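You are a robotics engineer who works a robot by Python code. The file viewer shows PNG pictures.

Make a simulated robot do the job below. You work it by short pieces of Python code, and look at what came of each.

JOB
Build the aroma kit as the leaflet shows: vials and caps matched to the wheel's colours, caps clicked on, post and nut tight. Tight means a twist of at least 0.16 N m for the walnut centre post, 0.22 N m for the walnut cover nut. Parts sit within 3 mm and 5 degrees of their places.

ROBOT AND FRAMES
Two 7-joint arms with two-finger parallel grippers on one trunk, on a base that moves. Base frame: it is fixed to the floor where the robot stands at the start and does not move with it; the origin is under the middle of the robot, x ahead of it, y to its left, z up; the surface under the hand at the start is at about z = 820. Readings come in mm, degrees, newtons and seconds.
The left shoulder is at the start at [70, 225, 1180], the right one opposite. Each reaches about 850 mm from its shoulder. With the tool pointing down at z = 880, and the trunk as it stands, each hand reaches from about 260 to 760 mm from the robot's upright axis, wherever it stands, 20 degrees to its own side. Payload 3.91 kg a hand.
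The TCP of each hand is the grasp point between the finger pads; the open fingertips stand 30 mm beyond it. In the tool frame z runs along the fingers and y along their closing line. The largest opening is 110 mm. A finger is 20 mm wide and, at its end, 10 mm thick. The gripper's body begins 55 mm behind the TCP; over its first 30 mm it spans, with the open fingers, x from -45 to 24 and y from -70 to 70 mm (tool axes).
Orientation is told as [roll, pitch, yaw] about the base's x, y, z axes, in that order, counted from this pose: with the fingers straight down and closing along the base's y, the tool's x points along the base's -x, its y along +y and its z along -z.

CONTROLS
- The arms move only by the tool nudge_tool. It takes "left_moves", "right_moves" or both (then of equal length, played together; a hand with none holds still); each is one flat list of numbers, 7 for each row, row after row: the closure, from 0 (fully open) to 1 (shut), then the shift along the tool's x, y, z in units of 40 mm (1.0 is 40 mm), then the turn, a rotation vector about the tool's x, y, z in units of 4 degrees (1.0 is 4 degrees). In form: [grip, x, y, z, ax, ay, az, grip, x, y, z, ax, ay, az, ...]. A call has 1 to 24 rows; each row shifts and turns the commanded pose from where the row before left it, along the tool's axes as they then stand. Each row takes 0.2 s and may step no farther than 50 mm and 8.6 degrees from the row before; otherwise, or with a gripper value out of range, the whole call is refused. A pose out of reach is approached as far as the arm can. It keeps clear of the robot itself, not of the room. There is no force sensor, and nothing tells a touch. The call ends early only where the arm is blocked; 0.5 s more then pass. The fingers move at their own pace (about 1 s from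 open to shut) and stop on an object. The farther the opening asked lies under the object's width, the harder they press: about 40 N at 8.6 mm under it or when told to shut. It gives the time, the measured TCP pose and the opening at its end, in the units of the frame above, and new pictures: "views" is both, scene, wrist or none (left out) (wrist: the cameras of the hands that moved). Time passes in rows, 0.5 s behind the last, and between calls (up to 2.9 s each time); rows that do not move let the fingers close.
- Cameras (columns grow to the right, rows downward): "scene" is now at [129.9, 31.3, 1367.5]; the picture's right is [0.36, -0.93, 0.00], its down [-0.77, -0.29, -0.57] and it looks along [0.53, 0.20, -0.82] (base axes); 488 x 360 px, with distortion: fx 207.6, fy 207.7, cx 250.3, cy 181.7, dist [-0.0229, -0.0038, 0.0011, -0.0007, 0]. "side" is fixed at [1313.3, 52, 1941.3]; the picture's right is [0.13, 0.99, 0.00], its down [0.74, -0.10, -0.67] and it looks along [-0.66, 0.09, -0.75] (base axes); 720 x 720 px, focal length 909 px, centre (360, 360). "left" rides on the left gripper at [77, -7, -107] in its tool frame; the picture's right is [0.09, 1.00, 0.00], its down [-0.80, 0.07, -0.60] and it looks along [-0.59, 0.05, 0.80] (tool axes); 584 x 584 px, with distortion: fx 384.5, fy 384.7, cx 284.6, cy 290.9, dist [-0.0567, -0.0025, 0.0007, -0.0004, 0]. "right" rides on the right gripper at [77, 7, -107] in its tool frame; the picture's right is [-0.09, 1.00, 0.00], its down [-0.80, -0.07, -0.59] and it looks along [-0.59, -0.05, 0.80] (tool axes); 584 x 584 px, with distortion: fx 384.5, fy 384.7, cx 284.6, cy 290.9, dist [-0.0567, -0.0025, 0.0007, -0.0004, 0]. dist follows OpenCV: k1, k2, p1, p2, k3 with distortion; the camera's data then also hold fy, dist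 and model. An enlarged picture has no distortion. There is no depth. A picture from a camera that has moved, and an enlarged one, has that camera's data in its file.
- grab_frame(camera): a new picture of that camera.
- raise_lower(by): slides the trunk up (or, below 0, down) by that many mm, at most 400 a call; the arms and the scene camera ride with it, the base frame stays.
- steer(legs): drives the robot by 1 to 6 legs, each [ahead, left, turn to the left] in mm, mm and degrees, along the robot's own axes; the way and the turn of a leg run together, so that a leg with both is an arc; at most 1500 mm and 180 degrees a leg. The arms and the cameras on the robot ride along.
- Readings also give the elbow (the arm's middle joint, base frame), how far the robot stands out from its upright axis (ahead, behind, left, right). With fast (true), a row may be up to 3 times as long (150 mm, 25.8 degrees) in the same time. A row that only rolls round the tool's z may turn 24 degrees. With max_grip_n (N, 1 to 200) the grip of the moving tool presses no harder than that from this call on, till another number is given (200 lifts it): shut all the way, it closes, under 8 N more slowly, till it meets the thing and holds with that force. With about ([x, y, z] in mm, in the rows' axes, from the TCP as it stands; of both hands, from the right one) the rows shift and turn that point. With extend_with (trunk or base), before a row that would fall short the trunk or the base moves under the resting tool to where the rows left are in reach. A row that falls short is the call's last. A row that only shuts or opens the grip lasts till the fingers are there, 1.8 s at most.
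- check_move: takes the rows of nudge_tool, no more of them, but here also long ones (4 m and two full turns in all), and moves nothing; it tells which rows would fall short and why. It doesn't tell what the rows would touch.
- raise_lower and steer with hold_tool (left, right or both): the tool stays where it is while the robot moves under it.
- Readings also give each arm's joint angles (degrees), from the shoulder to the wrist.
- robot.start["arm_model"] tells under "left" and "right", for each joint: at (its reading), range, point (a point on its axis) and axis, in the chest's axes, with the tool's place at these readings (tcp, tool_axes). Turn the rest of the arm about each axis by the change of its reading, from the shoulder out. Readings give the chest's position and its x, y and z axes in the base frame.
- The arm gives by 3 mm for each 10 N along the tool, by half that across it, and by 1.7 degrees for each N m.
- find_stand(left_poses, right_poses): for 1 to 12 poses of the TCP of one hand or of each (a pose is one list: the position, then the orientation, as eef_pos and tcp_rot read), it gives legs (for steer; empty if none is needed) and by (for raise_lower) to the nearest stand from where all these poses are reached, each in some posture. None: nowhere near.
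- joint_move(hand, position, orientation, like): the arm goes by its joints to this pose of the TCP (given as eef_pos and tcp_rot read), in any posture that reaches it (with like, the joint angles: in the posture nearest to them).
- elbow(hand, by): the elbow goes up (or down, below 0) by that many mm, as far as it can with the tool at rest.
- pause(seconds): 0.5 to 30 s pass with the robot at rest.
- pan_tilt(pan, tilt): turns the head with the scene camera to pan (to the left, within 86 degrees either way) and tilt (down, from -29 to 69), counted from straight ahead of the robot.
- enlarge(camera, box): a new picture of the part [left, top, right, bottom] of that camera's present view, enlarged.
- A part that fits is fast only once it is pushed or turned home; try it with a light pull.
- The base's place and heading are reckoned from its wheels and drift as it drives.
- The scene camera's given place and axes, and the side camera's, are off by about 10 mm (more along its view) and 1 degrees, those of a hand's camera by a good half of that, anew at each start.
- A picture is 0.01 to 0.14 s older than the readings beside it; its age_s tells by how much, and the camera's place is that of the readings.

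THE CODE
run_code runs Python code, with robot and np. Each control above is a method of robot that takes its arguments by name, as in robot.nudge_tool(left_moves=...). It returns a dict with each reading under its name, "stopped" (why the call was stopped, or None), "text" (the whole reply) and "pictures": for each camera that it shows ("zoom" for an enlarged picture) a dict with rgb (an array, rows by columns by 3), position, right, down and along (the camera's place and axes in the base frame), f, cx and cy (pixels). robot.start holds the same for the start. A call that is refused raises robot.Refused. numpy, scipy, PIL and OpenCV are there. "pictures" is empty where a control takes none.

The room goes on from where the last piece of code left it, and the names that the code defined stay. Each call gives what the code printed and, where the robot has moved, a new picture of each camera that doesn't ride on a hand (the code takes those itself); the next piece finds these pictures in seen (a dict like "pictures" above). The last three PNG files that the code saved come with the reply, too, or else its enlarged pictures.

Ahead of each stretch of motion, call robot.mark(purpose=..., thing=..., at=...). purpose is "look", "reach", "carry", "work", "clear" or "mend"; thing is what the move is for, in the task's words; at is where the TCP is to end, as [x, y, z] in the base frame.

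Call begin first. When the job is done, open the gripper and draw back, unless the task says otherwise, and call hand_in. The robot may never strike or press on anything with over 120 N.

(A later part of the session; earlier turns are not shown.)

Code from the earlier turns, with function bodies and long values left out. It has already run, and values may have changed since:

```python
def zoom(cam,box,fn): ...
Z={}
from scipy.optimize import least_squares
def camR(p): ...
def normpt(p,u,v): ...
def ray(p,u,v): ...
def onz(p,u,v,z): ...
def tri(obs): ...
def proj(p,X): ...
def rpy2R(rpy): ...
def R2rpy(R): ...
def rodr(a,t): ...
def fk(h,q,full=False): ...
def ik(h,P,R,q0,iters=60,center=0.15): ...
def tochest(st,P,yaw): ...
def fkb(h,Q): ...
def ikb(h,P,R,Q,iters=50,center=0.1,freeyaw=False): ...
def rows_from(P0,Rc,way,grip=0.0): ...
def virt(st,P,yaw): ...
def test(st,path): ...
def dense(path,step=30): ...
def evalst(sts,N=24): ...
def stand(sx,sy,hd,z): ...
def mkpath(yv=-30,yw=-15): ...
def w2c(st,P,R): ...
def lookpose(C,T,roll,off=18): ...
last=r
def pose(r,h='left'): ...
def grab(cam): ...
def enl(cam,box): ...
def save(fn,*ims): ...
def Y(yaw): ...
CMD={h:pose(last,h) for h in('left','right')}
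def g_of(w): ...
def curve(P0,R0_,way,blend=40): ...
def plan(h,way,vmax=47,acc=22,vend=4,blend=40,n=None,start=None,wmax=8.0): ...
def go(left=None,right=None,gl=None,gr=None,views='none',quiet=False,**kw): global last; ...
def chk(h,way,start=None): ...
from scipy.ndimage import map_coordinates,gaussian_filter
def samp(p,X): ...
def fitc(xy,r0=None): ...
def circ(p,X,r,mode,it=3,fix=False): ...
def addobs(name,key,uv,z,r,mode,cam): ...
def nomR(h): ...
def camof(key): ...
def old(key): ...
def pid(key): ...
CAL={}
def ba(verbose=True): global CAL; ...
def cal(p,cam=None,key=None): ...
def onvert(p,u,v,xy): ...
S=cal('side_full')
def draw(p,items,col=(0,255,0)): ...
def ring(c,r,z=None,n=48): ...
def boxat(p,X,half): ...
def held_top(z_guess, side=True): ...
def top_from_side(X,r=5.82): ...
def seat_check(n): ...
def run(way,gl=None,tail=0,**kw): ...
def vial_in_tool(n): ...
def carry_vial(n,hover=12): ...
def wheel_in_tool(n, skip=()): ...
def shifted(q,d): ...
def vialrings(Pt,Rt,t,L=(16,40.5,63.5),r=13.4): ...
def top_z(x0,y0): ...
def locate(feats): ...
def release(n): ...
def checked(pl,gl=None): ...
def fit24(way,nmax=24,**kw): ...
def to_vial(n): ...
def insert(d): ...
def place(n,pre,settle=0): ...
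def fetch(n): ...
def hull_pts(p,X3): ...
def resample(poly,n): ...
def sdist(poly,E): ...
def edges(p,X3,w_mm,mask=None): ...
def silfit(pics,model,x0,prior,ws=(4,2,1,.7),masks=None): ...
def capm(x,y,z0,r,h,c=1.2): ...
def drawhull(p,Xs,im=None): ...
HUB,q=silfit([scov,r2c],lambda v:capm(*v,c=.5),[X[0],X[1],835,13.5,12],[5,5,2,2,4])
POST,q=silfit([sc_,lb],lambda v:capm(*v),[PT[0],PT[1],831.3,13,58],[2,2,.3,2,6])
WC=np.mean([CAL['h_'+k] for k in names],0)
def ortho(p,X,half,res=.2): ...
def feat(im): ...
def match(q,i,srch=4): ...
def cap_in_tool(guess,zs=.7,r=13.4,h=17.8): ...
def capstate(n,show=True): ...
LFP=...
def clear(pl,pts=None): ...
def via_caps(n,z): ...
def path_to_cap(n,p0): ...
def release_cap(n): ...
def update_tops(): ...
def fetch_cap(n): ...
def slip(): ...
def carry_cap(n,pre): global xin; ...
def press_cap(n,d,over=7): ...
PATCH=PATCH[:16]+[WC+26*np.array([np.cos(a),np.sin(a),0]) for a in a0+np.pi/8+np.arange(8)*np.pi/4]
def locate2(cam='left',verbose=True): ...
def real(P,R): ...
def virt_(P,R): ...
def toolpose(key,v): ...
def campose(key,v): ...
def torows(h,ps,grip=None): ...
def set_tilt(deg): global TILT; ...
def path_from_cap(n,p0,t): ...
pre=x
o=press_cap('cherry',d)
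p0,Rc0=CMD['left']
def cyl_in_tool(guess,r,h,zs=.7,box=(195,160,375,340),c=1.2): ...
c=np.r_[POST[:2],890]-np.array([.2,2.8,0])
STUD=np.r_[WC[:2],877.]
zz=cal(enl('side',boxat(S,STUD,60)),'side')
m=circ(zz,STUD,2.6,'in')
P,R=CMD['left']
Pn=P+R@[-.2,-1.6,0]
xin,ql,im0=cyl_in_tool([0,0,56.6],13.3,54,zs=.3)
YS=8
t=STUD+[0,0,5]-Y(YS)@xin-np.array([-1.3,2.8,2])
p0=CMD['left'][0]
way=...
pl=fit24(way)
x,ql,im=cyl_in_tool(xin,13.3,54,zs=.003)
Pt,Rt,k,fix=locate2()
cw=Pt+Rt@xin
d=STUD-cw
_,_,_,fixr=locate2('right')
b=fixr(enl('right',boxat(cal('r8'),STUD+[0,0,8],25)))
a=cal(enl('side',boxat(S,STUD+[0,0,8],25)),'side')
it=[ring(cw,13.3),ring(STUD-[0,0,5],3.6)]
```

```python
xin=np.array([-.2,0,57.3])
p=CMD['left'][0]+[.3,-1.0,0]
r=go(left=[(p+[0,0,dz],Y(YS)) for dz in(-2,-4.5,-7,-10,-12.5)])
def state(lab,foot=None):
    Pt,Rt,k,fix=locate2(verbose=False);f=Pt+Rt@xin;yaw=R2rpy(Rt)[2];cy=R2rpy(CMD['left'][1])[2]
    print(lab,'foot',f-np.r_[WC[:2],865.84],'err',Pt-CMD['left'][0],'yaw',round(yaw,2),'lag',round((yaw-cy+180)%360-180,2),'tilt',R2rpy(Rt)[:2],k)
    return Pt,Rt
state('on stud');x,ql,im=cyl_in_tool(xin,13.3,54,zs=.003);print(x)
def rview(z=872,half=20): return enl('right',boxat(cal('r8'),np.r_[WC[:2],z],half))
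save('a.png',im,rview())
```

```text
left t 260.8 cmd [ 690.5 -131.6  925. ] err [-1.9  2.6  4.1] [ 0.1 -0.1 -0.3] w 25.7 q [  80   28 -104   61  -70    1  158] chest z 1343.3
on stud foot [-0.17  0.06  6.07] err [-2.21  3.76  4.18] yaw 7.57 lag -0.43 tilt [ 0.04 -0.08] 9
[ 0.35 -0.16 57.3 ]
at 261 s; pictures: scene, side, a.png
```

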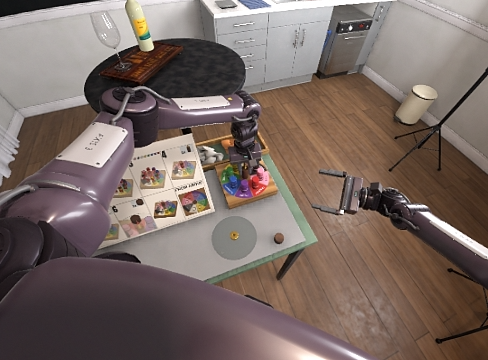

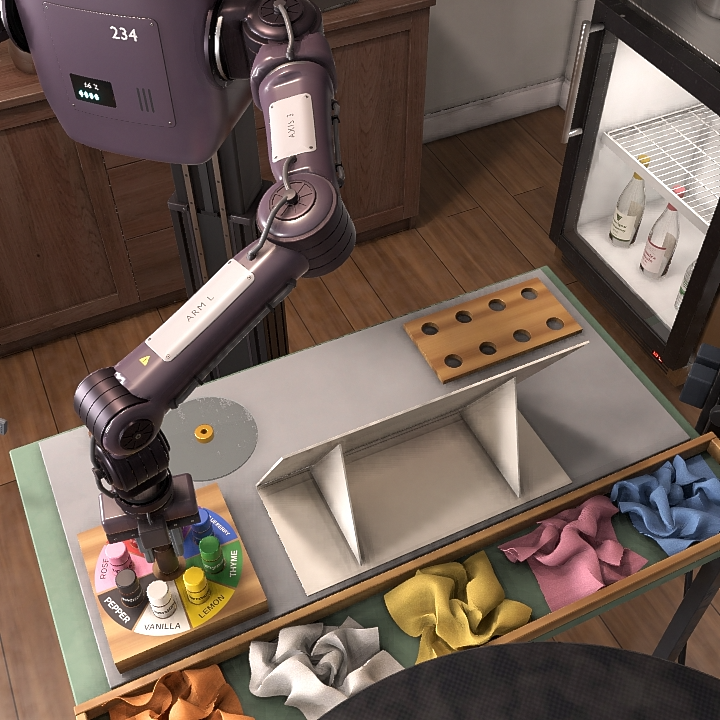

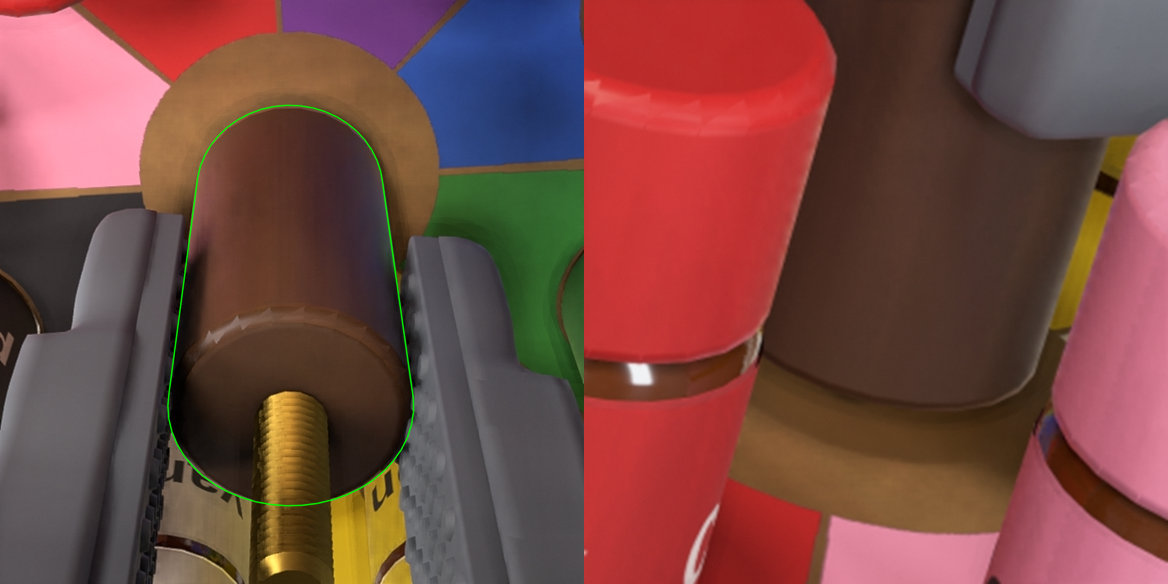

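```python
def turn(deg,dz=0,step=20):
    P,R=CMD['left'];ps=[]
    if dz:
        n=int(np.ceil(abs(deg)/8.4));ps=[(P+[0,0,dz*i/n],R@rodr([0,0,1],np.radians(deg*i/n))) for i in range(1,n+1)]
    else:
        n=int(np.ceil(abs(deg)/step));ps=[(P,R@rodr([0,0,1],np.radians(deg*i/n))) for i in range(1,n+1)]
    rows=[round(v,7) for v in torows('left',ps)]
    c=robot.check_move(left_moves=rows)['text']
    if 'short' in c: raise RuntimeError(c)
    return go(left=ps)
def board():
    q=cal(enl('side',[70,475,280,685]),'side');A=[];B=[]
    for i in range(len(PATCH)):
        m=match(q,i,6)
        if m: A.append(PATCH[i][:2]-WC[:2]);B.append(m[0][:2])
    A=np.array(A);B=np.array(B)
    s=least_squares(lambda v:(v[:2]+np.radians(v[2])*np.c_[-A[:,1],A[:,0]]-B).ravel(),np.zeros(3),loss='soft_l1',f_scale=.1)
    print('  board shift',s.x,len(A));return s.x
board()
robot.mark(purpose='work',thing='screw the walnut centre post on',at=[689,-128,923])
r=turn(120);state('120');board()
x,ql,im=cyl_in_tool(xin,13.3,54,zs=.003);print(x);save('a.png',im,rview())
```

```text
board shift [-0.2  -0.09  0.08] 14
left t 262.5 cmd [ 690.5 -131.6  925. ] err [-1.5  2.8  3.7] [-0.1  0.   0.1] w 25.7 q [  92   24 -127   66  -57   16   50] chest z 1340.0
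120 foot [0.04 0.07 5.55] err [-1.61  3.99  3.66] yaw -112.03 lag -0.03 tilt [-0.05  0.03] 10
  board shift [-0.19 -0.11  0.08] 14
[ 0.29 -0.1  57.3 ]
at 262 s; pictures: scene, side, a.png
```

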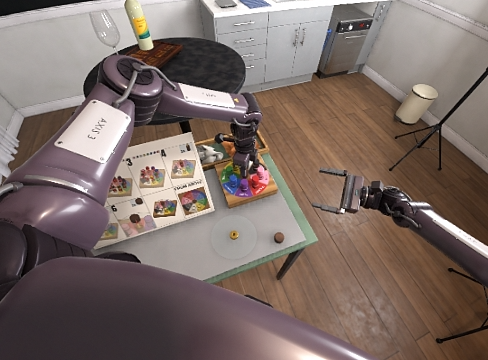

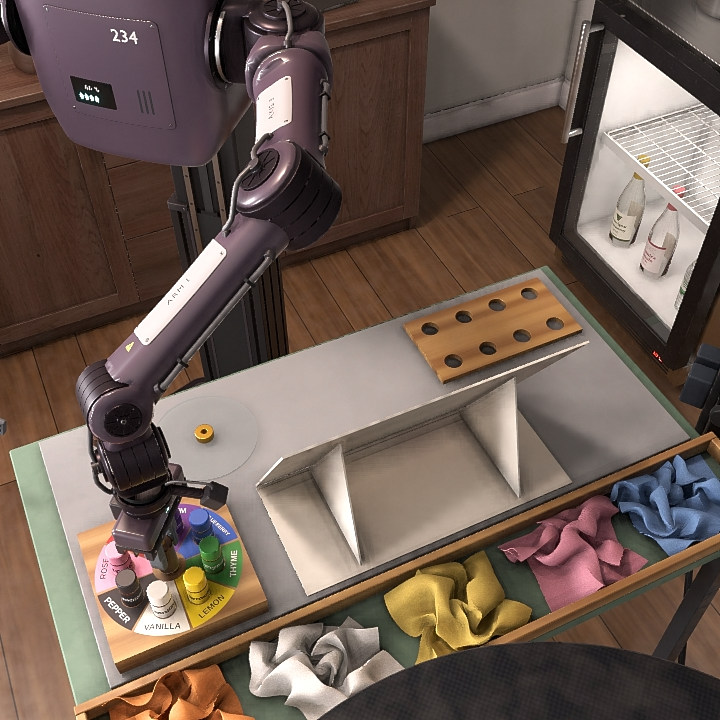

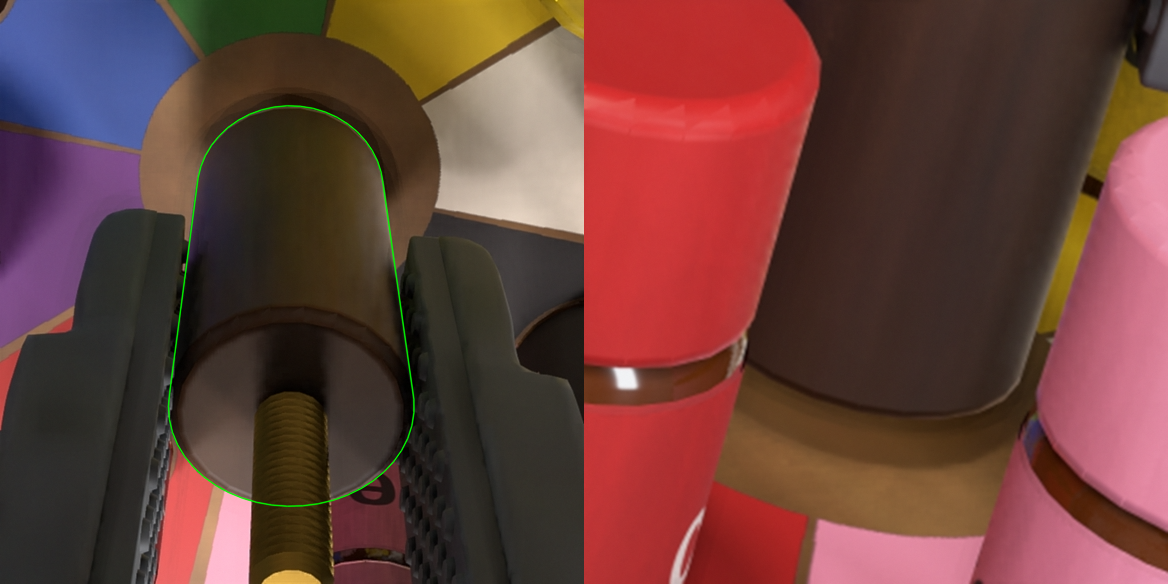

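```python
def gap_right(r=13.3,z0=865.84,zg=871,show=False):
    _,_,k,fixr=locate2('right',False);q=fixr(rview(zg,22))
    az=np.arctan2(*(q['position']-WC)[1::-1])
    def edge(rad,zs,angs):
        X=np.array([[[WC[0]-.2+rad*np.cos(az+a),WC[1]-.1+rad*np.sin(az+a),z] for z in zs] for a in np.radians(angs)])
        C=np.sqrt(samp(q,X)).mean(0);g=np.linalg.norm(np.gradient(gaussian_filter(C,(2,0)),axis=0),axis=1);return zs[g.argmax()]
    e=edge(r,np.arange(z0-1.5,z0+8,.03),np.arange(-15,25,2));ref=edge(22.9,np.arange(z0-2,z0+2,.03),np.arange(0,14,1))
    return round(e-z0,2),round(ref-z0,2),round(e-ref,2)
print(gap_right())
r=turn(100);state('220');board();print(gap_right())
r=turn(50);state('270');board();print(gap_right())
x,ql,im=cyl_in_tool(xin,13.3,54,zs=.003);print(x);save('a.png',im,rview())
```

```text
(np.float64(5.46), np.float64(0.7), np.float64(4.76))
left t 264.0 cmd [ 690.5 -131.6  925. ] err [-1.4  3.2  3.5] [-0.1 -0.1 -0.3] w 25.7 q [  92   24 -126   66  -58   15  -51] chest z 1339.4
220 foot [ 0.06 -0.26  5.23] err [-1.74  3.51  3.35] yaw 147.67 lag -0.33 tilt [-0.03  0.23] 9
  board shift [-0.19 -0.12  0.07] 13
(np.float64(4.56), np.float64(0.67), np.float64(3.89))
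left t 264.9 cmd [ 690.5 -131.6  925. ] err [-1.7  3.1  3.3] [ 0.   0.  -0.2] w 25.7 q [  92   24 -127   67  -57   15 -100] chest z 1339.5
270 foot [-0.07 -0.27  4.98] err [-1.93  3.38  3.1 ] yaw 97.68 lag -0.32 tilt [-0.12  0.09] 10
  board shift [-0.2  -0.13  0.07] 14
(np.float64(4.92), np.float64(0.67), np.float64(4.25))
[ 0.19 -0.11 57.3 ]
at 265 s; pictures: scene, side, a.png
```

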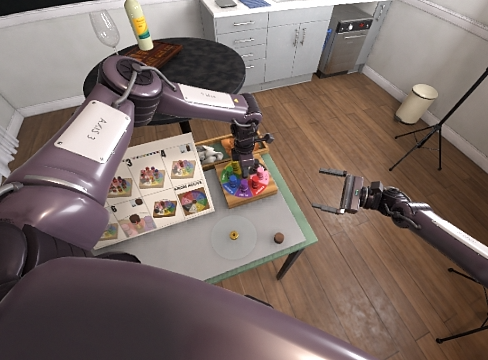

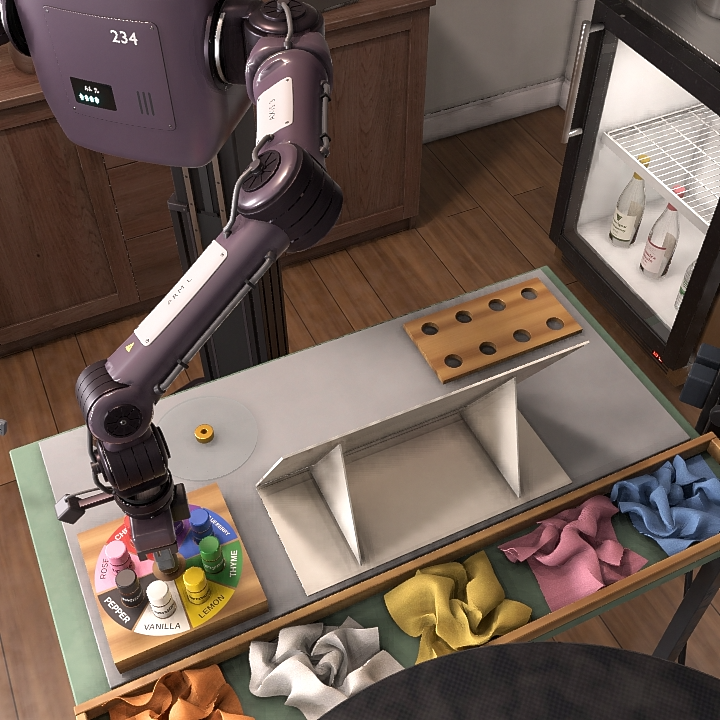

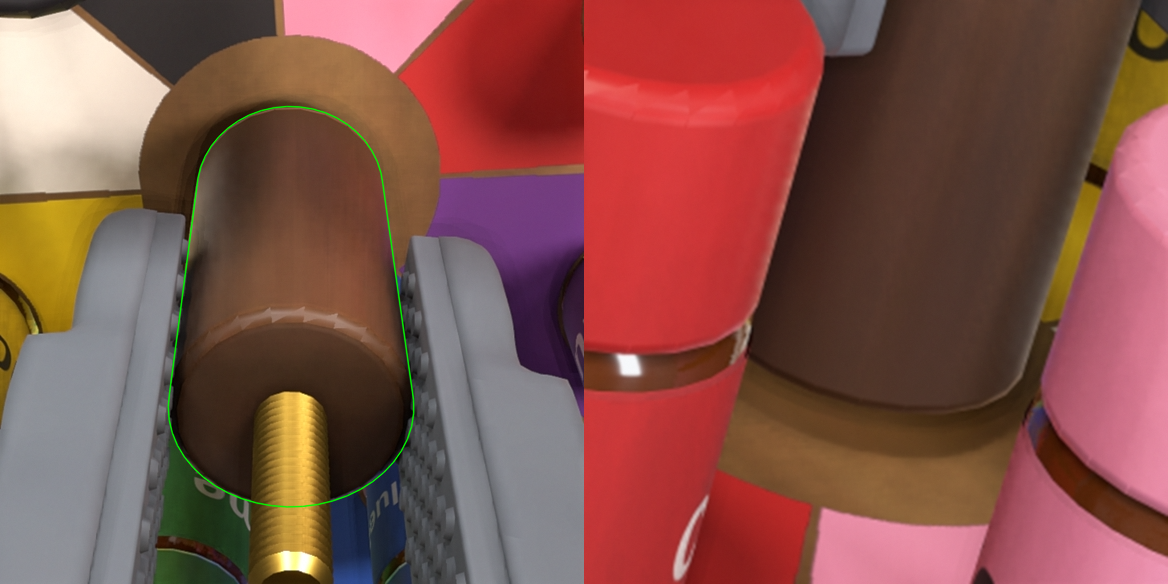

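```python
def j7(): return last['left_joint angles'][6]
def back(wopen,grip_n,dz=0,to=163):
    P,R=CMD['left'];deg=to-j7();n=int(np.ceil(deg/23.5))
    ps=[(P+[0,0,dz],R)] if dz else []
    ps=[(P,R)]+ps+[(P+[0,0,dz],R@rodr([0,0,1],np.radians(-deg*i/n))) for i in range(1,n+1)];ps+=[ps[-1]]
    gl=[g_of(wopen)]*(len(ps)-1)+[1.0]
    return go(left=ps,gl=gl,max_grip_n=grip_n)
TOT=270
a=j7()+165;r=turn(a,step=23.5);TOT+=a;state(TOT)
for i in range(2):
    back(34,18)
    x,ql,im=cyl_in_tool(xin-[0,0,0],13.3,54,zs=1.5);print('  post in tool',x,ql);state('regrip');print(gap_right())
    a=j7()+165;r=turn(a,step=23.5);TOT+=a;state(TOT);b=board();g=gap_right();print(g)
    assert abs(b[2])<1
save('a.png',im,rview())
```

```text
left t 266.2 cmd [ 690.5 -131.6  925. ] err [-2.2  2.4  3.1] [ 0.1 -0.1 -0.3] w 25.7 q [  96   22 -135   68  -51   19 -160] chest z 1339.7
334.6 foot [-0.16 -0.15  4.86] err [-2.21  3.53  2.97] yaw 32.89 lag -0.51 tilt [-0.08 -0.09] 7
left t 271.2 cmd [ 690.5 -131.6  925. ] err [-1.5  3.9  2.1] [ 0.1 -0.1 -0.2] w 26.1 q [ 71  28 -84  58 -78 -12 139] chest z 1341.2
  post in tool [ 0.22 -0.08 56.7 ] 0.92
regrip foot [-0.02  0.01  3.78] err [-2.07  3.85  1.89] yaw -3.73 lag -0.33 tilt [-0.05 -0.09] 9
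(np.float64(4.71), np.float64(0.67), np.float64(4.04))
left t 274.1 cmd [ 690.5 -131.6  925. ] err [-2.4  3.4  0.8] [ 0.   0.  -0.1] w 26.1 q [  93   23 -130   67  -55   17 -144] chest z 1339.9
638.6 foot [-0.03 -0.13  2.83] err [-1.94  3.59  0.94] yaw 52.47 lag -0.13 tilt [-0.08  0.07] 9
  board shift [-0.4  -0.28  0.06] 14
(np.float64(3.63), np.float64(0.67), np.float64(2.96))
left t 279.1 cmd [ 690.5 -131.6  925. ] err [-1.1  4.1  2.9] [-0.1 -0.1 -0.1] w 25.9 q [ 71  29 -84  58 -78 -12 142] chest z 1338.1
  post in tool [ 0.76  0.02 58.03] 0.87
regrip foot [ 0.44 -0.19  4.21] err [-1.63  3.89  2.32] yaw -0.56 lag -0.16 tilt [-0.3  -0.12] 9
(np.float64(3.63), np.float64(0.67), np.float64(2.96))
left t 282.5 cmd [ 690.5 -131.6  925. ] err [-0.8  3.7  1.7] [ 0.   0.  -0.1] w 26.0 q [  94   24 -130   67  -55   17 -144] chest z 1335.9
945.6 foot [0.28 0.26 3.02] err [-1.57  3.88  1.14] yaw 52.33 lag -0.27 tilt [0.03 0.03] 9
  board shift [-0.41 -0.33  0.05] 14
(np.float64(2.52), np.float64(0.61), np.float64(1.91))
at 282 s; pictures: scene, side, a.png
```

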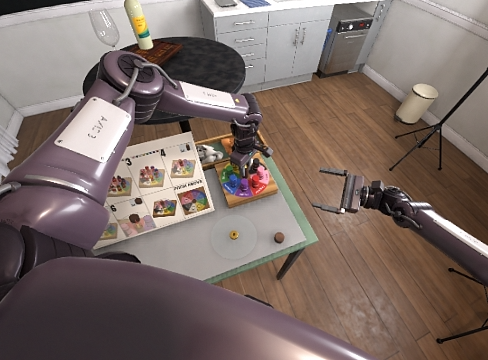

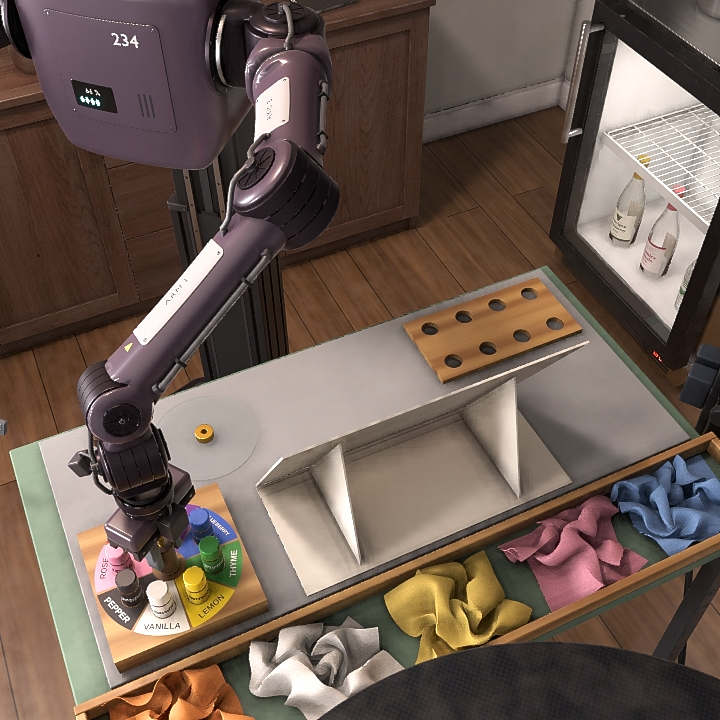

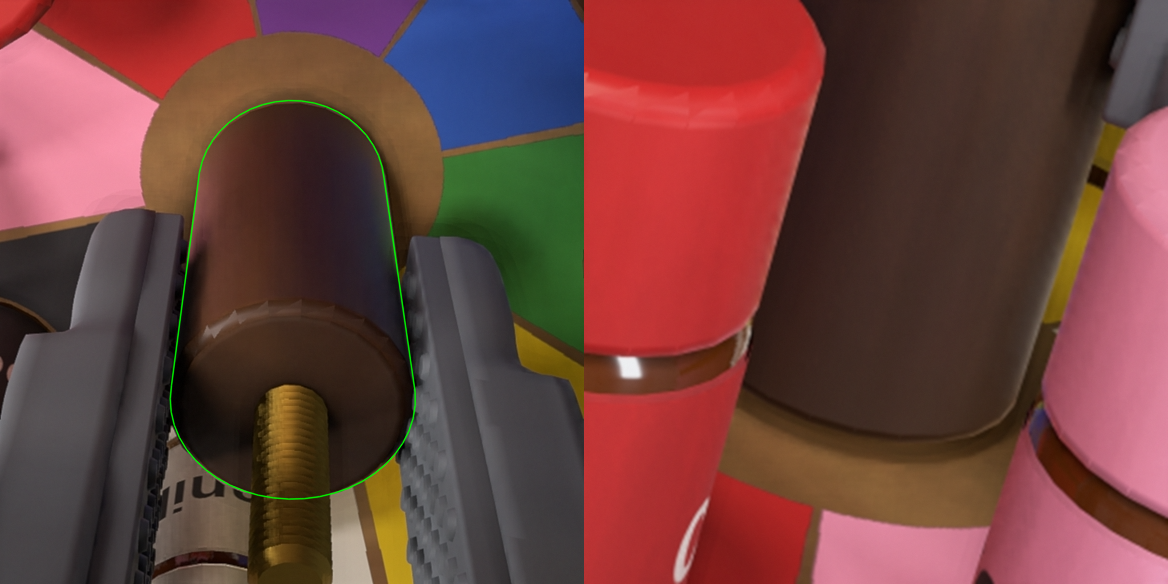

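```python
back(34,18)
r=turn(325,step=23.5);TOT+=325;state(TOT);b=board();g=gap_right();print(g);assert abs(b[2])<1
back(34,18,to=j7()+325);state('regrip');g0=gap_right();print(g0)
ims=[enl('left',[235,215,335,315])]
for a in(140,60,60,60):
    r=turn(a,step=20);TOT+=a;Pt,Rt=state(TOT);b=board();g=gap_right();print(g)
    lag=(R2rpy(Rt)[2]-R2rpy(CMD['left'][1])[2]+180)%360-180
    if abs(b[2])>.5 or lag>.15: break
ims.append(enl('left',[235,215,335,315]))
save('a.png',*ims,rview())
```

```text
left t 287.5 cmd [ 690.5 -131.6  925. ] err [-0.3  3.4  2. ] [-0.  -0.2 -0.2] w 26.2 q [ 72  29 -85  58 -78 -12 143] chest z 1336.2
left t 290.8 cmd [ 690.5 -131.6  925. ] err [-0.4  3.   1. ] [-0.1 -0.1 -0.2] w 26.2 q [  96   22 -134   68  -52   19 -160] chest z 1334.7
1270.6 foot [0.61 0.34 2.12] err [-1.24  4.16  0.23] yaw 34.14 lag -0.36 tilt [-0.08  0.16] 8
  board shift [-0.44 -0.36  0.06] 14
(np.float64(1.44), np.float64(0.67), np.float64(0.77))
left t 295.7 cmd [ 690.5 -131.6  925. ] err [-2.9  3.1  1.8] [ 0.1 -0.1 -0.1] w 25.7 q [ 72  28 -84  58 -78 -12 142] chest z 1336.4
regrip foot [-0.01  0.06  3.95] err [-2.    3.75  2.06] yaw -0.78 lag -0.28 tilt [ 0.09 -0.02] 9
(np.float64(1.44), np.float64(0.67), np.float64(0.77))
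left t 297.5 cmd [ 690.5 -131.6  925. ] err [-2.8  3.3  1.3] [-0.1 -0.1 -0.2] w 25.7 q [  85   28 -112   64  -66    6   13] chest z 1333.2
1410.6 foot [-0.06 -0.08  3.4 ] err [-1.88  3.89  1.51] yaw -140.72 lag -0.22 tilt [0.19 0.12] 8
  board shift [-0.45 -0.38  0.05] 14
(np.float64(-0.09), np.float64(0.64), np.float64(-0.73))
left t 298.6 cmd [ 690.5 -131.6  925. ] err [-1.7  3.8  1.5] [ 0.2 -0.1 -0.1] w 26.0 q [  92   25 -125   67  -58   14  -40] chest z 1334.0
1470.6 foot [-0.57  0.13  3.11] err [-2.39  3.82  1.22] yaw 159.36 lag -0.14 tilt [-0.11  0.22] 10
  board shift [-0.45 -0.39  0.04] 13
(np.float64(-0.06), np.float64(0.67), np.float64(-0.73))
left t 299.7 cmd [ 690.5 -131.6  925. ] err [-1.5  2.5  0.5] [-0.1 -0.   0.1] w 25.8 q [  92   25 -126   67  -58   15  -99] chest z 1333.0
1530.6 foot [ 0.09 -1.09  4.  ] err [-1.71  2.68  2.11] yaw 99.47 lag -0.03 tilt [-0.03  0.2 ] 10
  board shift [-0.46 -0.39  0.03] 14
(np.float64(-0.06), np.float64(0.67), np.float64(-0.73))
left t 300.8 cmd [ 690.5 -131.6  925. ] err [-1.9  2.7  2.3] [-0.1 -0.1  0.2] w 25.7 q [  95   23 -132   68  -54   18 -156] chest z 1335.4
1590.6 foot [-0.17 -0.22  4.  ] err [-2.12  3.44  2.12] yaw 39.6 lag 0.1 tilt [-0.03 -0.01] 9
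  board shift [-0.47 -0.41  0.03] 14
(np.float64(-0.06), np.float64(0.67), np.float64(-0.73))
at 301 s; pictures: scene, side, a.png
```

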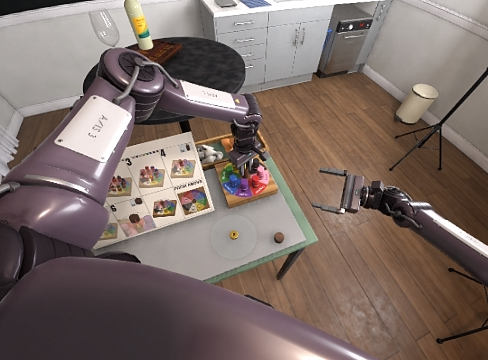

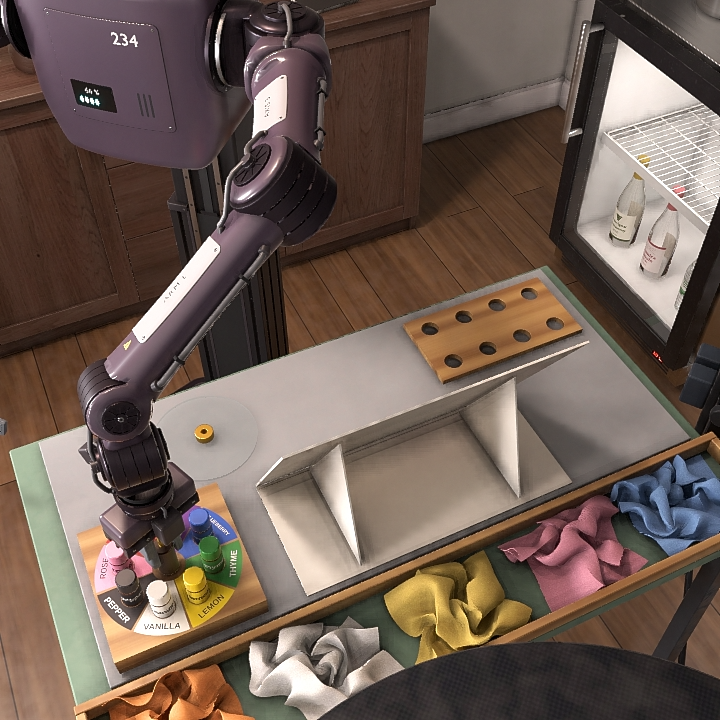

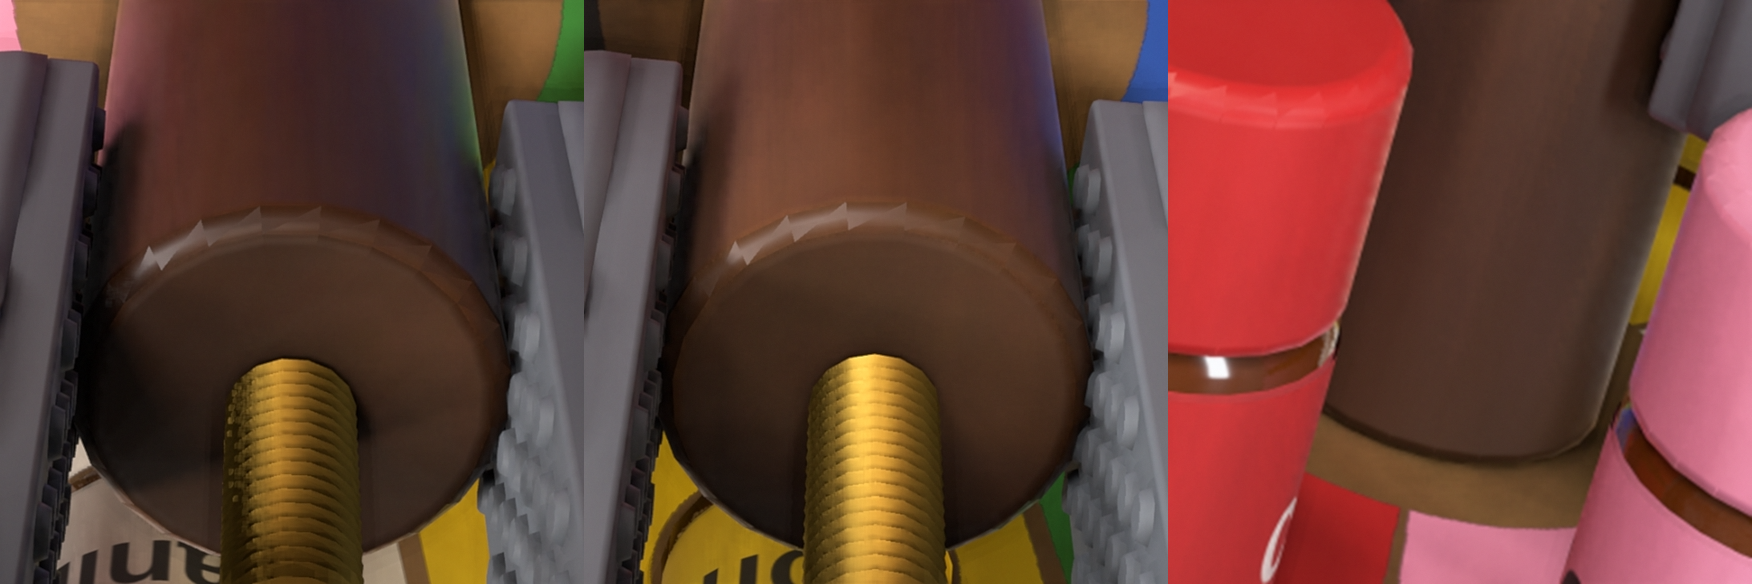

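```python
def unwrap_static(rad,zs,cam='right'):
    _,_,k,fixr=locate2('right',False);q=fixr(rview(np.mean(zs),22))
    az=np.arctan2(*(q['position']-WC)[1::-1]);an=np.radians(np.arange(-45,60,.25))
    X=np.array([[[WC[0]-.2+rad*np.cos(az+a),WC[1]-.1+rad*np.sin(az+a),z] for a in an] for z in zs])
    return samp(q,X).mean(2)
def hp(u):
    p=np.log(u.mean(0));return gaussian_filter(p,2)-gaussian_filter(p,20)
def shift_deg(u1,u2,mx=120):
    a,b=hp(u1),hp(u2);best=[]
    for s in range(-mx,mx+1):
        aa,bb=(a[s:],b[:len(b)-s]) if s>=0 else (a[:s],b[-s:])
        best.append((np.corrcoef(aa[25:-25],bb[25:-25])[0,1],s*.25))
    return max(best)
zs=np.arange(872,886,.25)
u0=unwrap_static(13.3,zs);h0=enl('left',[235,215,335,315])
robot.mark(purpose='work',thing='tighten the walnut centre post',at=[689,-128,927])
P,R=CMD['left']
r=go(left=[(P,R)]+[(P,R@rodr([0,0,1],np.radians(a))) for a in(3,7,11,14)],gl=1.0,max_grip_n=200)
state('tight');board();u1=unwrap_static(13.3,zs);h1=enl('left',[235,215,335,315]);print('post turned',shift_deg(u0,u1))
def vis(u): 
    v=np.log(u);v=v-gaussian_filter(v,(0,20));return np.repeat(np.clip(128+v*2500,0,255).astype(np.uint8)[...,None],3,2)
save('a.png',h0,h1,np.vstack([vis(u0),vis(u1)]))
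```

```text
left t 302.1 cmd [ 690.5 -131.6  925. ] err [-1.6  2.9  2.2] [ 0.  -0.1  0.9] w 25.3 q [  96   22 -135   68  -51   20 -167] chest z 1335.4
tight foot [0.14 0.1  3.92] err [-1.81  3.76  2.03] yaw 26.4 lag 0.9 tilt [ 0.02 -0.03] 8
  board shift [-0.46 -0.4   0.02] 14
post turned (np.float64(0.9961369456911902), 0.0)
at 302 s; pictures: scene, side, a.png
```

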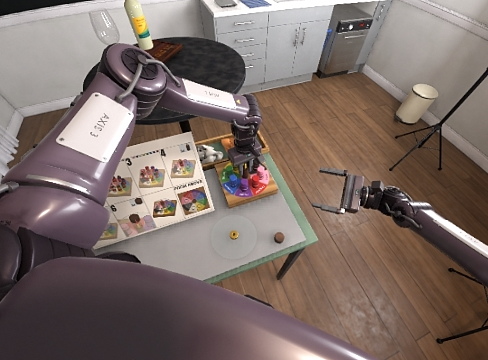

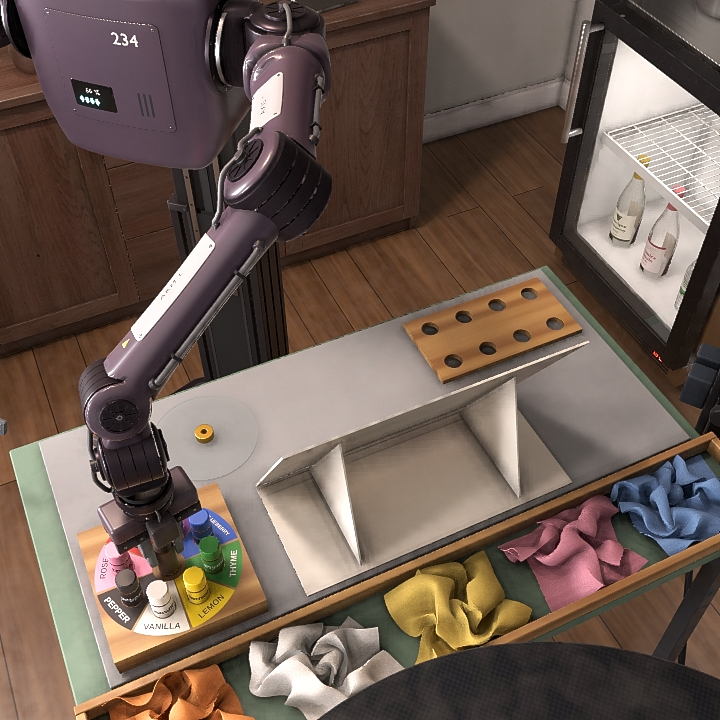

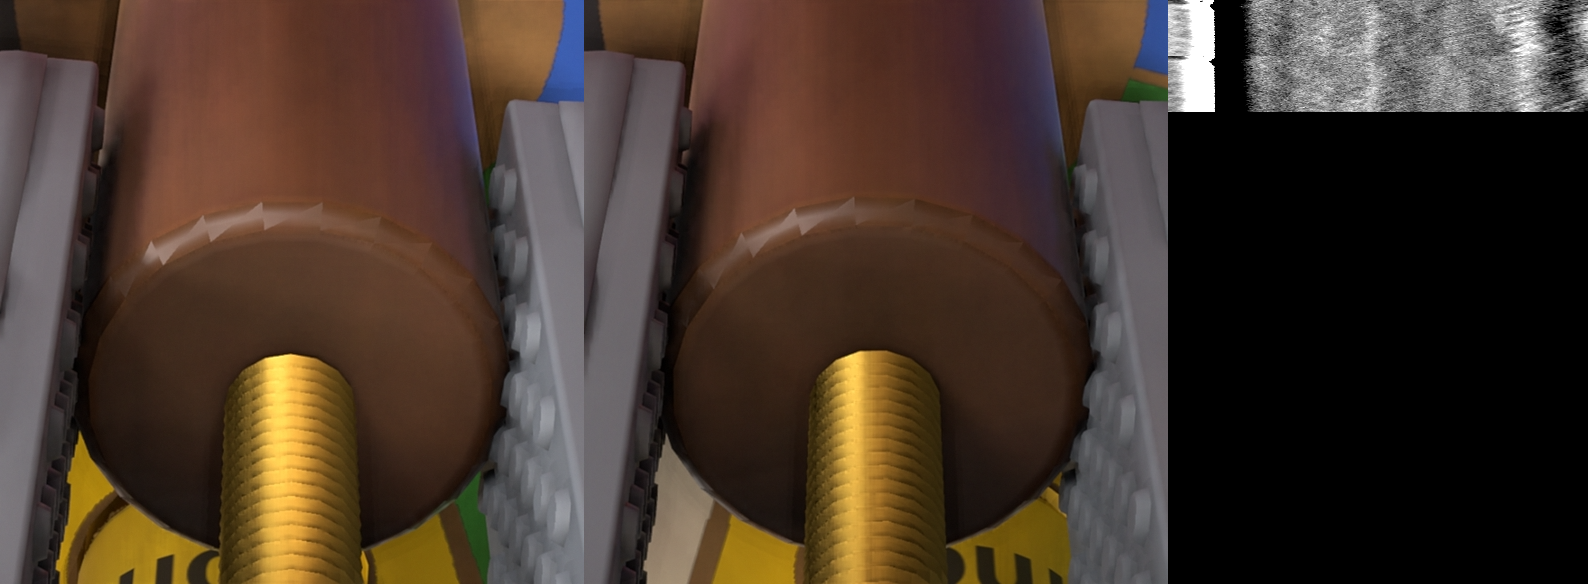

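```python
robot.mark(purpose='clear',thing='the walnut centre post',at=[689,-128,990])
r=go(left=[CMD['left']],gl=g_of(36));state('open')
p0,Rc0=CMD['left'];y0=R2rpy(Rc0)[2];print(y0)
YH=y0+105
c=np.r_[HUB[:2],868]-np.array([-.5,3,.5])
way=[([*p0[:2],992],y0+10,14),([570,-108,985],y0+55,60),([*c[:2],925],YH,30),(c,YH)]
pl=plan('left',way);print(len(pl),clear(pl))
robot.mark(purpose='reach',thing='the clear cover, by its brass hub',at=[457,-78,868])
r=checked(pl,[g_of(36 if i<3 else 42) for i in range(len(pl))])
x,ql,im=cyl_in_tool([0,0,32.7],13.7,12.2,box=(205,185,365,345),c=.5);print(x,ql)
_,_,_,fixr=locate2('right');T=np.r_[WC[:2],946]
b=fixr(enl('right',boxat(cal('r8'),T-[0,0,15],30)));a=cal(enl('side',boxat(S,T-[0,0,15],25)),'side')
it=[ring(T-[.4,.4,0],3),ring(T-[.4,.4,26.2],13.3)]
save('a.png',im,draw(b,it),draw(a,it)[100:684])
```

```text
left t 302.9 cmd [ 690.5 -131.6  925. ] err [-0.6  1.4  1.6] [ 0.3 -0.1 -0.2] w 36.1 q [  96   22 -135   68  -51   20 -168] chest z 1335.4
open foot [ 0.34 -1.66  4.15] err [-1.63  2.    2.26] yaw 25.23 lag -0.27 tilt [ 0.01 -0.04] 9
25.50000000000002
17 [ 91.  92. 102. 139. 112.]
left t 307.5 cmd [457.3 -81.3 867.5] err [-1.4  3.1  0.6] [-0.1 -0.2 -0.1] w 42.7 q [  81   39 -122  111  -56  -20  -46] chest z 1336.9
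[ 1.43 -1.21 30.96] 0.98
  located from 6 shift [-0.24 -0.36 -1.81  0.   -0.06  0.06] res 0.12
at 308 s; pictures: scene, side, a.png
```

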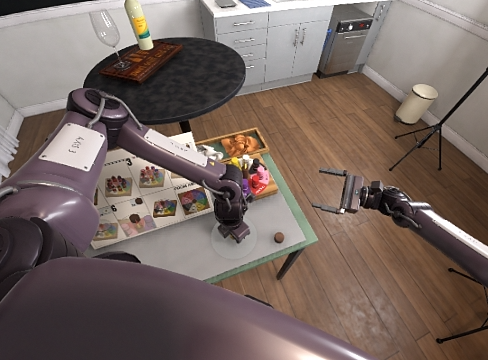

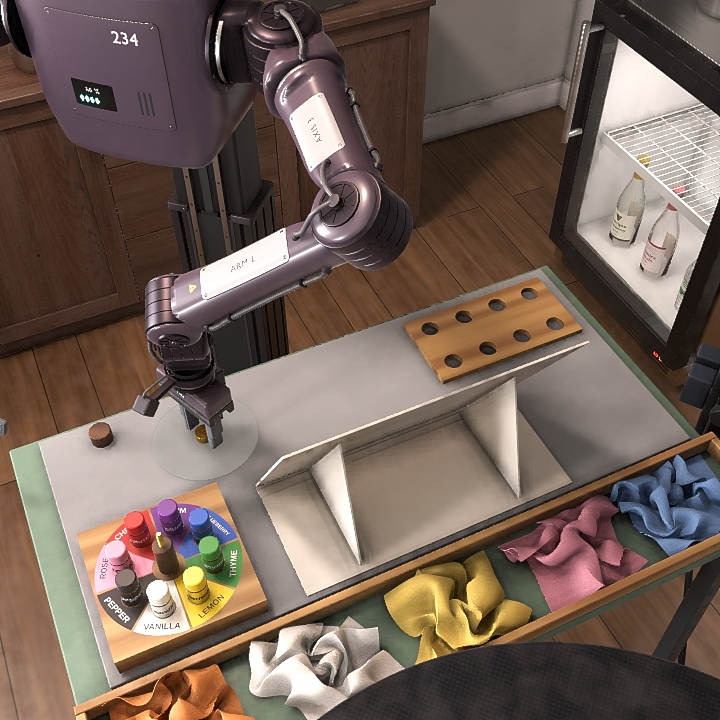

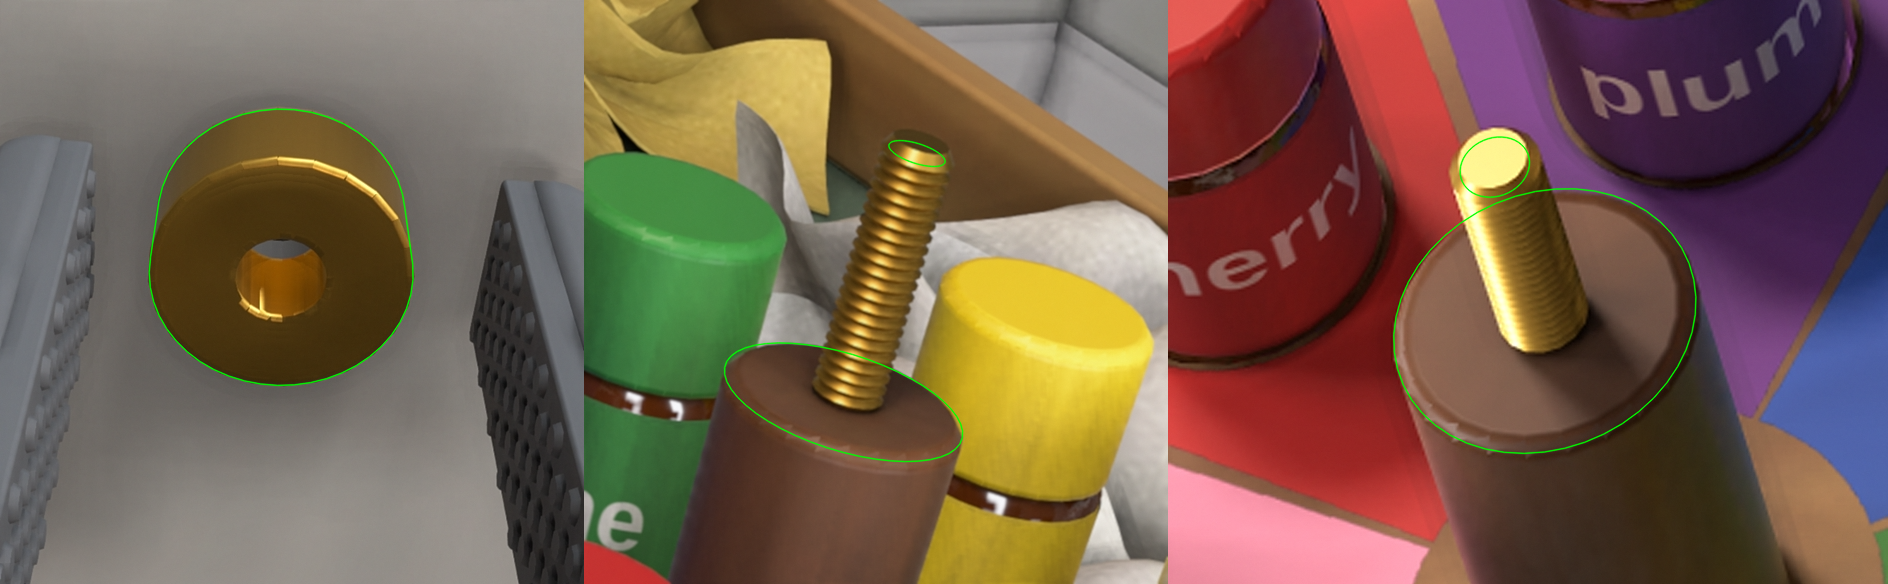

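```python
robot.mark(purpose='carry',thing='the clear cover',at=[689,-128,955])
P,R=CMD['left'];Pn=P+R@[.8,-1.0,0]
r=go(left=[(Pn,R),(Pn,R)],gl=[g_of(34),1.0],max_grip_n=40)
xh,ql,im0=cyl_in_tool([.5,0,31.7],13.7,12.2,zs=.2,box=(205,185,365,345),c=.5);print(xh,ql)
xin=np.array([xh[0],0,xh[2]+3.3]);YP=YH+100;TIP=np.r_[WC[:2],947.4]
t=TIP+[0,0,5]-Y(YP)@xin-np.array([-1.8,3.5,1.8]);p0=CMD['left'][0]
way=[([*p0[:2],985],YH+25,70),([*t[:2],1000],YP,14),(t,YP)]
pl=plan('left',way,vmax=36,acc=14,wmax=7.5);print(len(pl),clear(pl))
for p,R in pl:
    dd=np.linalg.norm(p[:2]-WC[:2]);zu=p[2]-xin[2]
    assert (dd>165 or zu>925) and (dd>90 or zu>949) and np.linalg.norm(LFP-(p-[0,0,xin[2]]),axis=1).min()>100,(p,dd,zu)
r=checked(pl)
x,ql,im=cyl_in_tool(xh,13.7,12.2,zs=.003,box=(205,185,365,345),c=.5);print(x,ql)
Pt,Rt,k,fix=locate2();cw=Pt+Rt@xin;d=TIP-cw;print('hole to stud tip',d,Pt-CMD['left'][0],R2rpy(Rt))
_,_,_,fixr=locate2('right')
b=fixr(enl('right',boxat(cal('r8'),TIP+[0,0,8],25)));a=shifted(cal(enl('side',boxat(S,TIP+[0,0,8],25)),'side'),np.array([-.46,-.4,0]))
it=[ring(cw+[0,0,3.3],13.7),ring(cw+[0,0,15.5],4.6),ring(TIP-[0,0,10],4)]
save('a.png',im,draw(b,it),draw(a,it)[100:684]);save('b.png',enl('right',[170,0,440,270]))
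```

```text
left t 308.6 cmd [458.6 -81.3 867.5] err [-1.3  1.   1.2] [ 0.1  0.1 -0.1] w 25.2 q [  81   39 -122  111  -56  -19  -46] chest z 1336.9
[ 0.16 -0.16 31.03] 0.88
16 [ 91.  91. 146.  76. 114.]
left t 312.2 cmd [ 690.5 -131.5  984.9] err [-0.4  2.7  2.6] [ 0.  -0.4 -0. ] w 25.2 q [  94   30 -113   70  -70   10   28] chest z 1333.6
[ 0.23 -0.3  31.03] 0.87
  located from 10 shift [-0.77 -0.74  0.28 -0.04 -0.03 -0.05] res 0.19
hole to stud tip [-0.94  0.18 -4.69] [-1.11  3.19  1.48] [   0.17    0.44 -129.75]
  located from 6 shift [-0.34 -0.33 -1.79 -0.01 -0.05  0.05] res 0.15
at 312 s; pictures: scene, side, a.png, b.png
```

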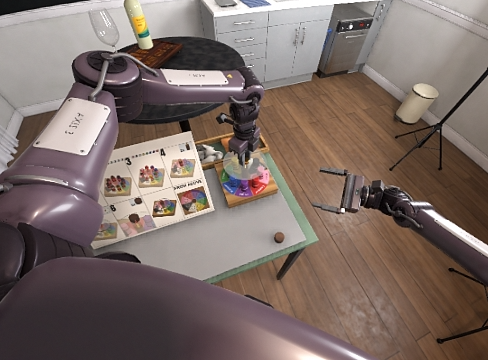

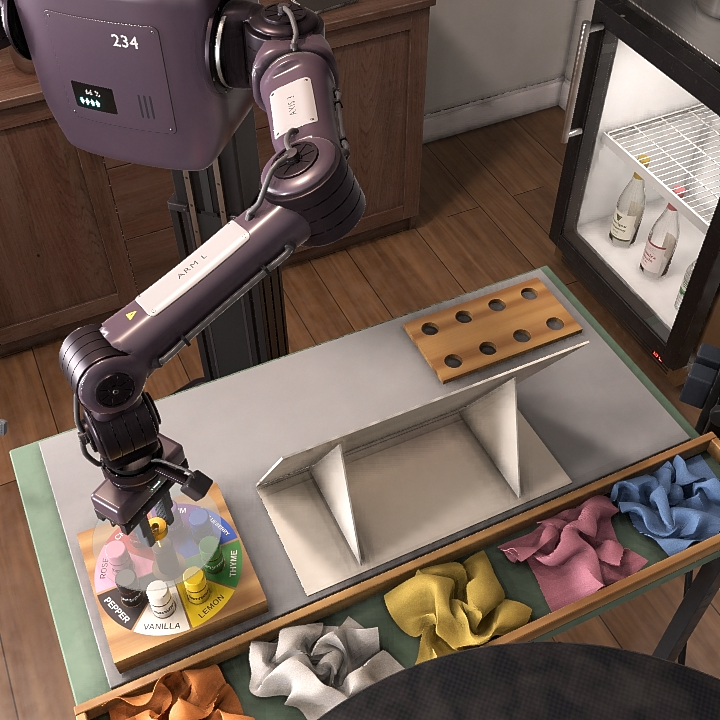

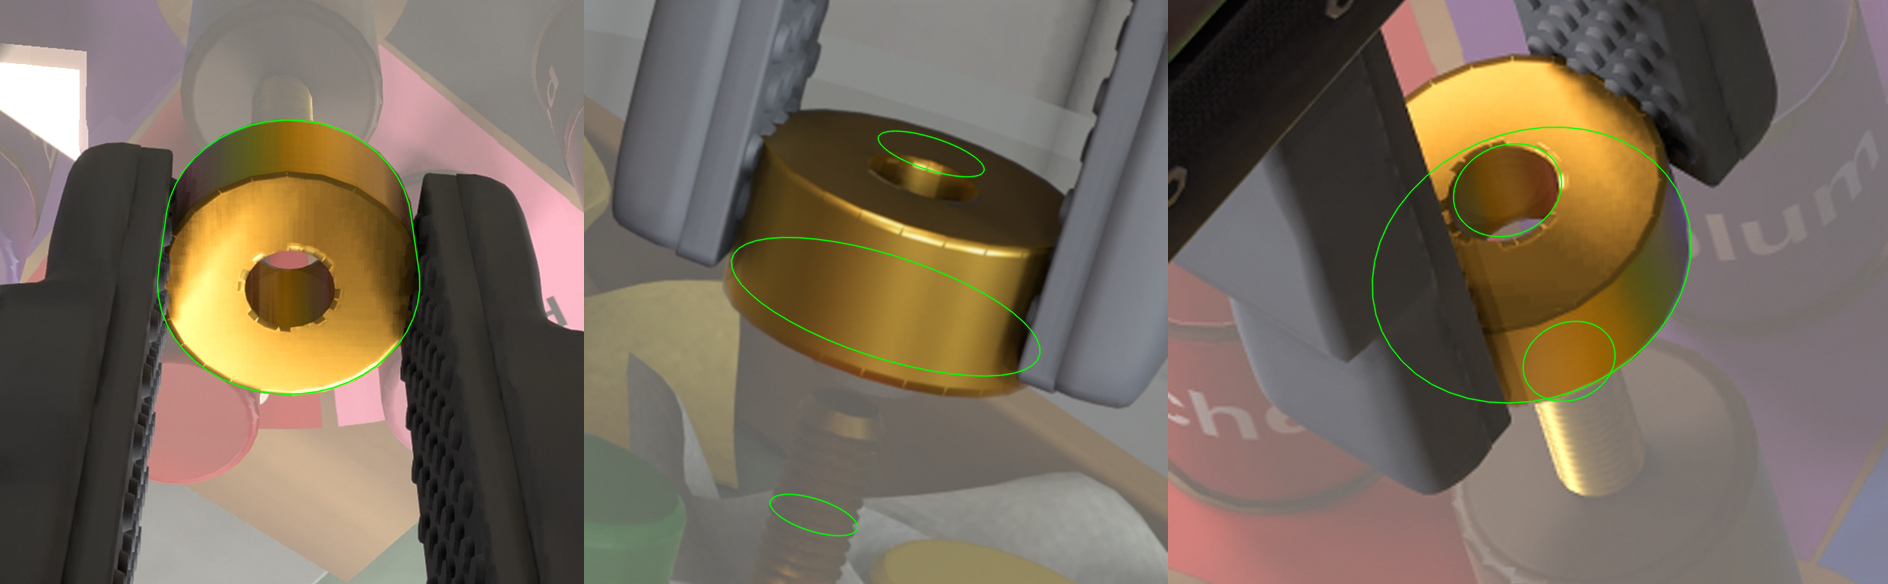

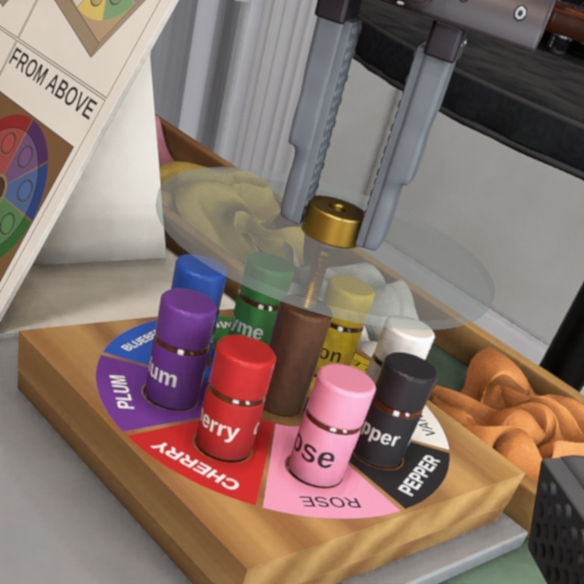

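```python
l=fix(enl('left',(205,185,365,345)))
for nm,obs in(('lrs',[(l,289.5,290),(b,338,178),(a,338,291)]),('ls',[(l,289.5,290),(a,338,291)]),('rs',[(b,338,178),(a,338,291)]),('lr',[(l,289.5,290),(b,338,178)])):
    X,e=tri(obs);print(nm,X,e,X-TIP,Rt.T@(X-Pt))
print('tip by right',onvert(b,257,407,TIP)-TIP)
print('stud root left',onz(l,281,100,920.8)-TIP, proj(l,np.r_[TIP[:2],920.8]))
save('a.png',draw(l,[ring(TIP,13.3,919.8),ring(TIP,4,920.8)]))
```

```text
lrs [ 688.98 -128.55  965.94] [0.1, 0.2, 0.2] [ 0.22 -0.69 18.54] [-0.58 -0.18 20.47]
ls [ 689.17 -128.31  966.49] [0.1, 0.1] [ 0.4  -0.45 19.09] [-0.28 -0.19 19.92]
rs [ 688.95 -128.57  965.94] [0.2, 0.2] [ 0.18 -0.71 18.54] [-0.62 -0.2  20.47]
lr [ 689.07 -128.62  965.85] [0.1, 0.1] [ 0.31 -0.76 18.45] [-0.58 -0.07 20.56]
tip by right [-0.32  0.19 -0.78]
stud root left [  0.1    0.59 -26.6 ] [[282.84 103.84]]
at 312 s; pictures: a.png
```

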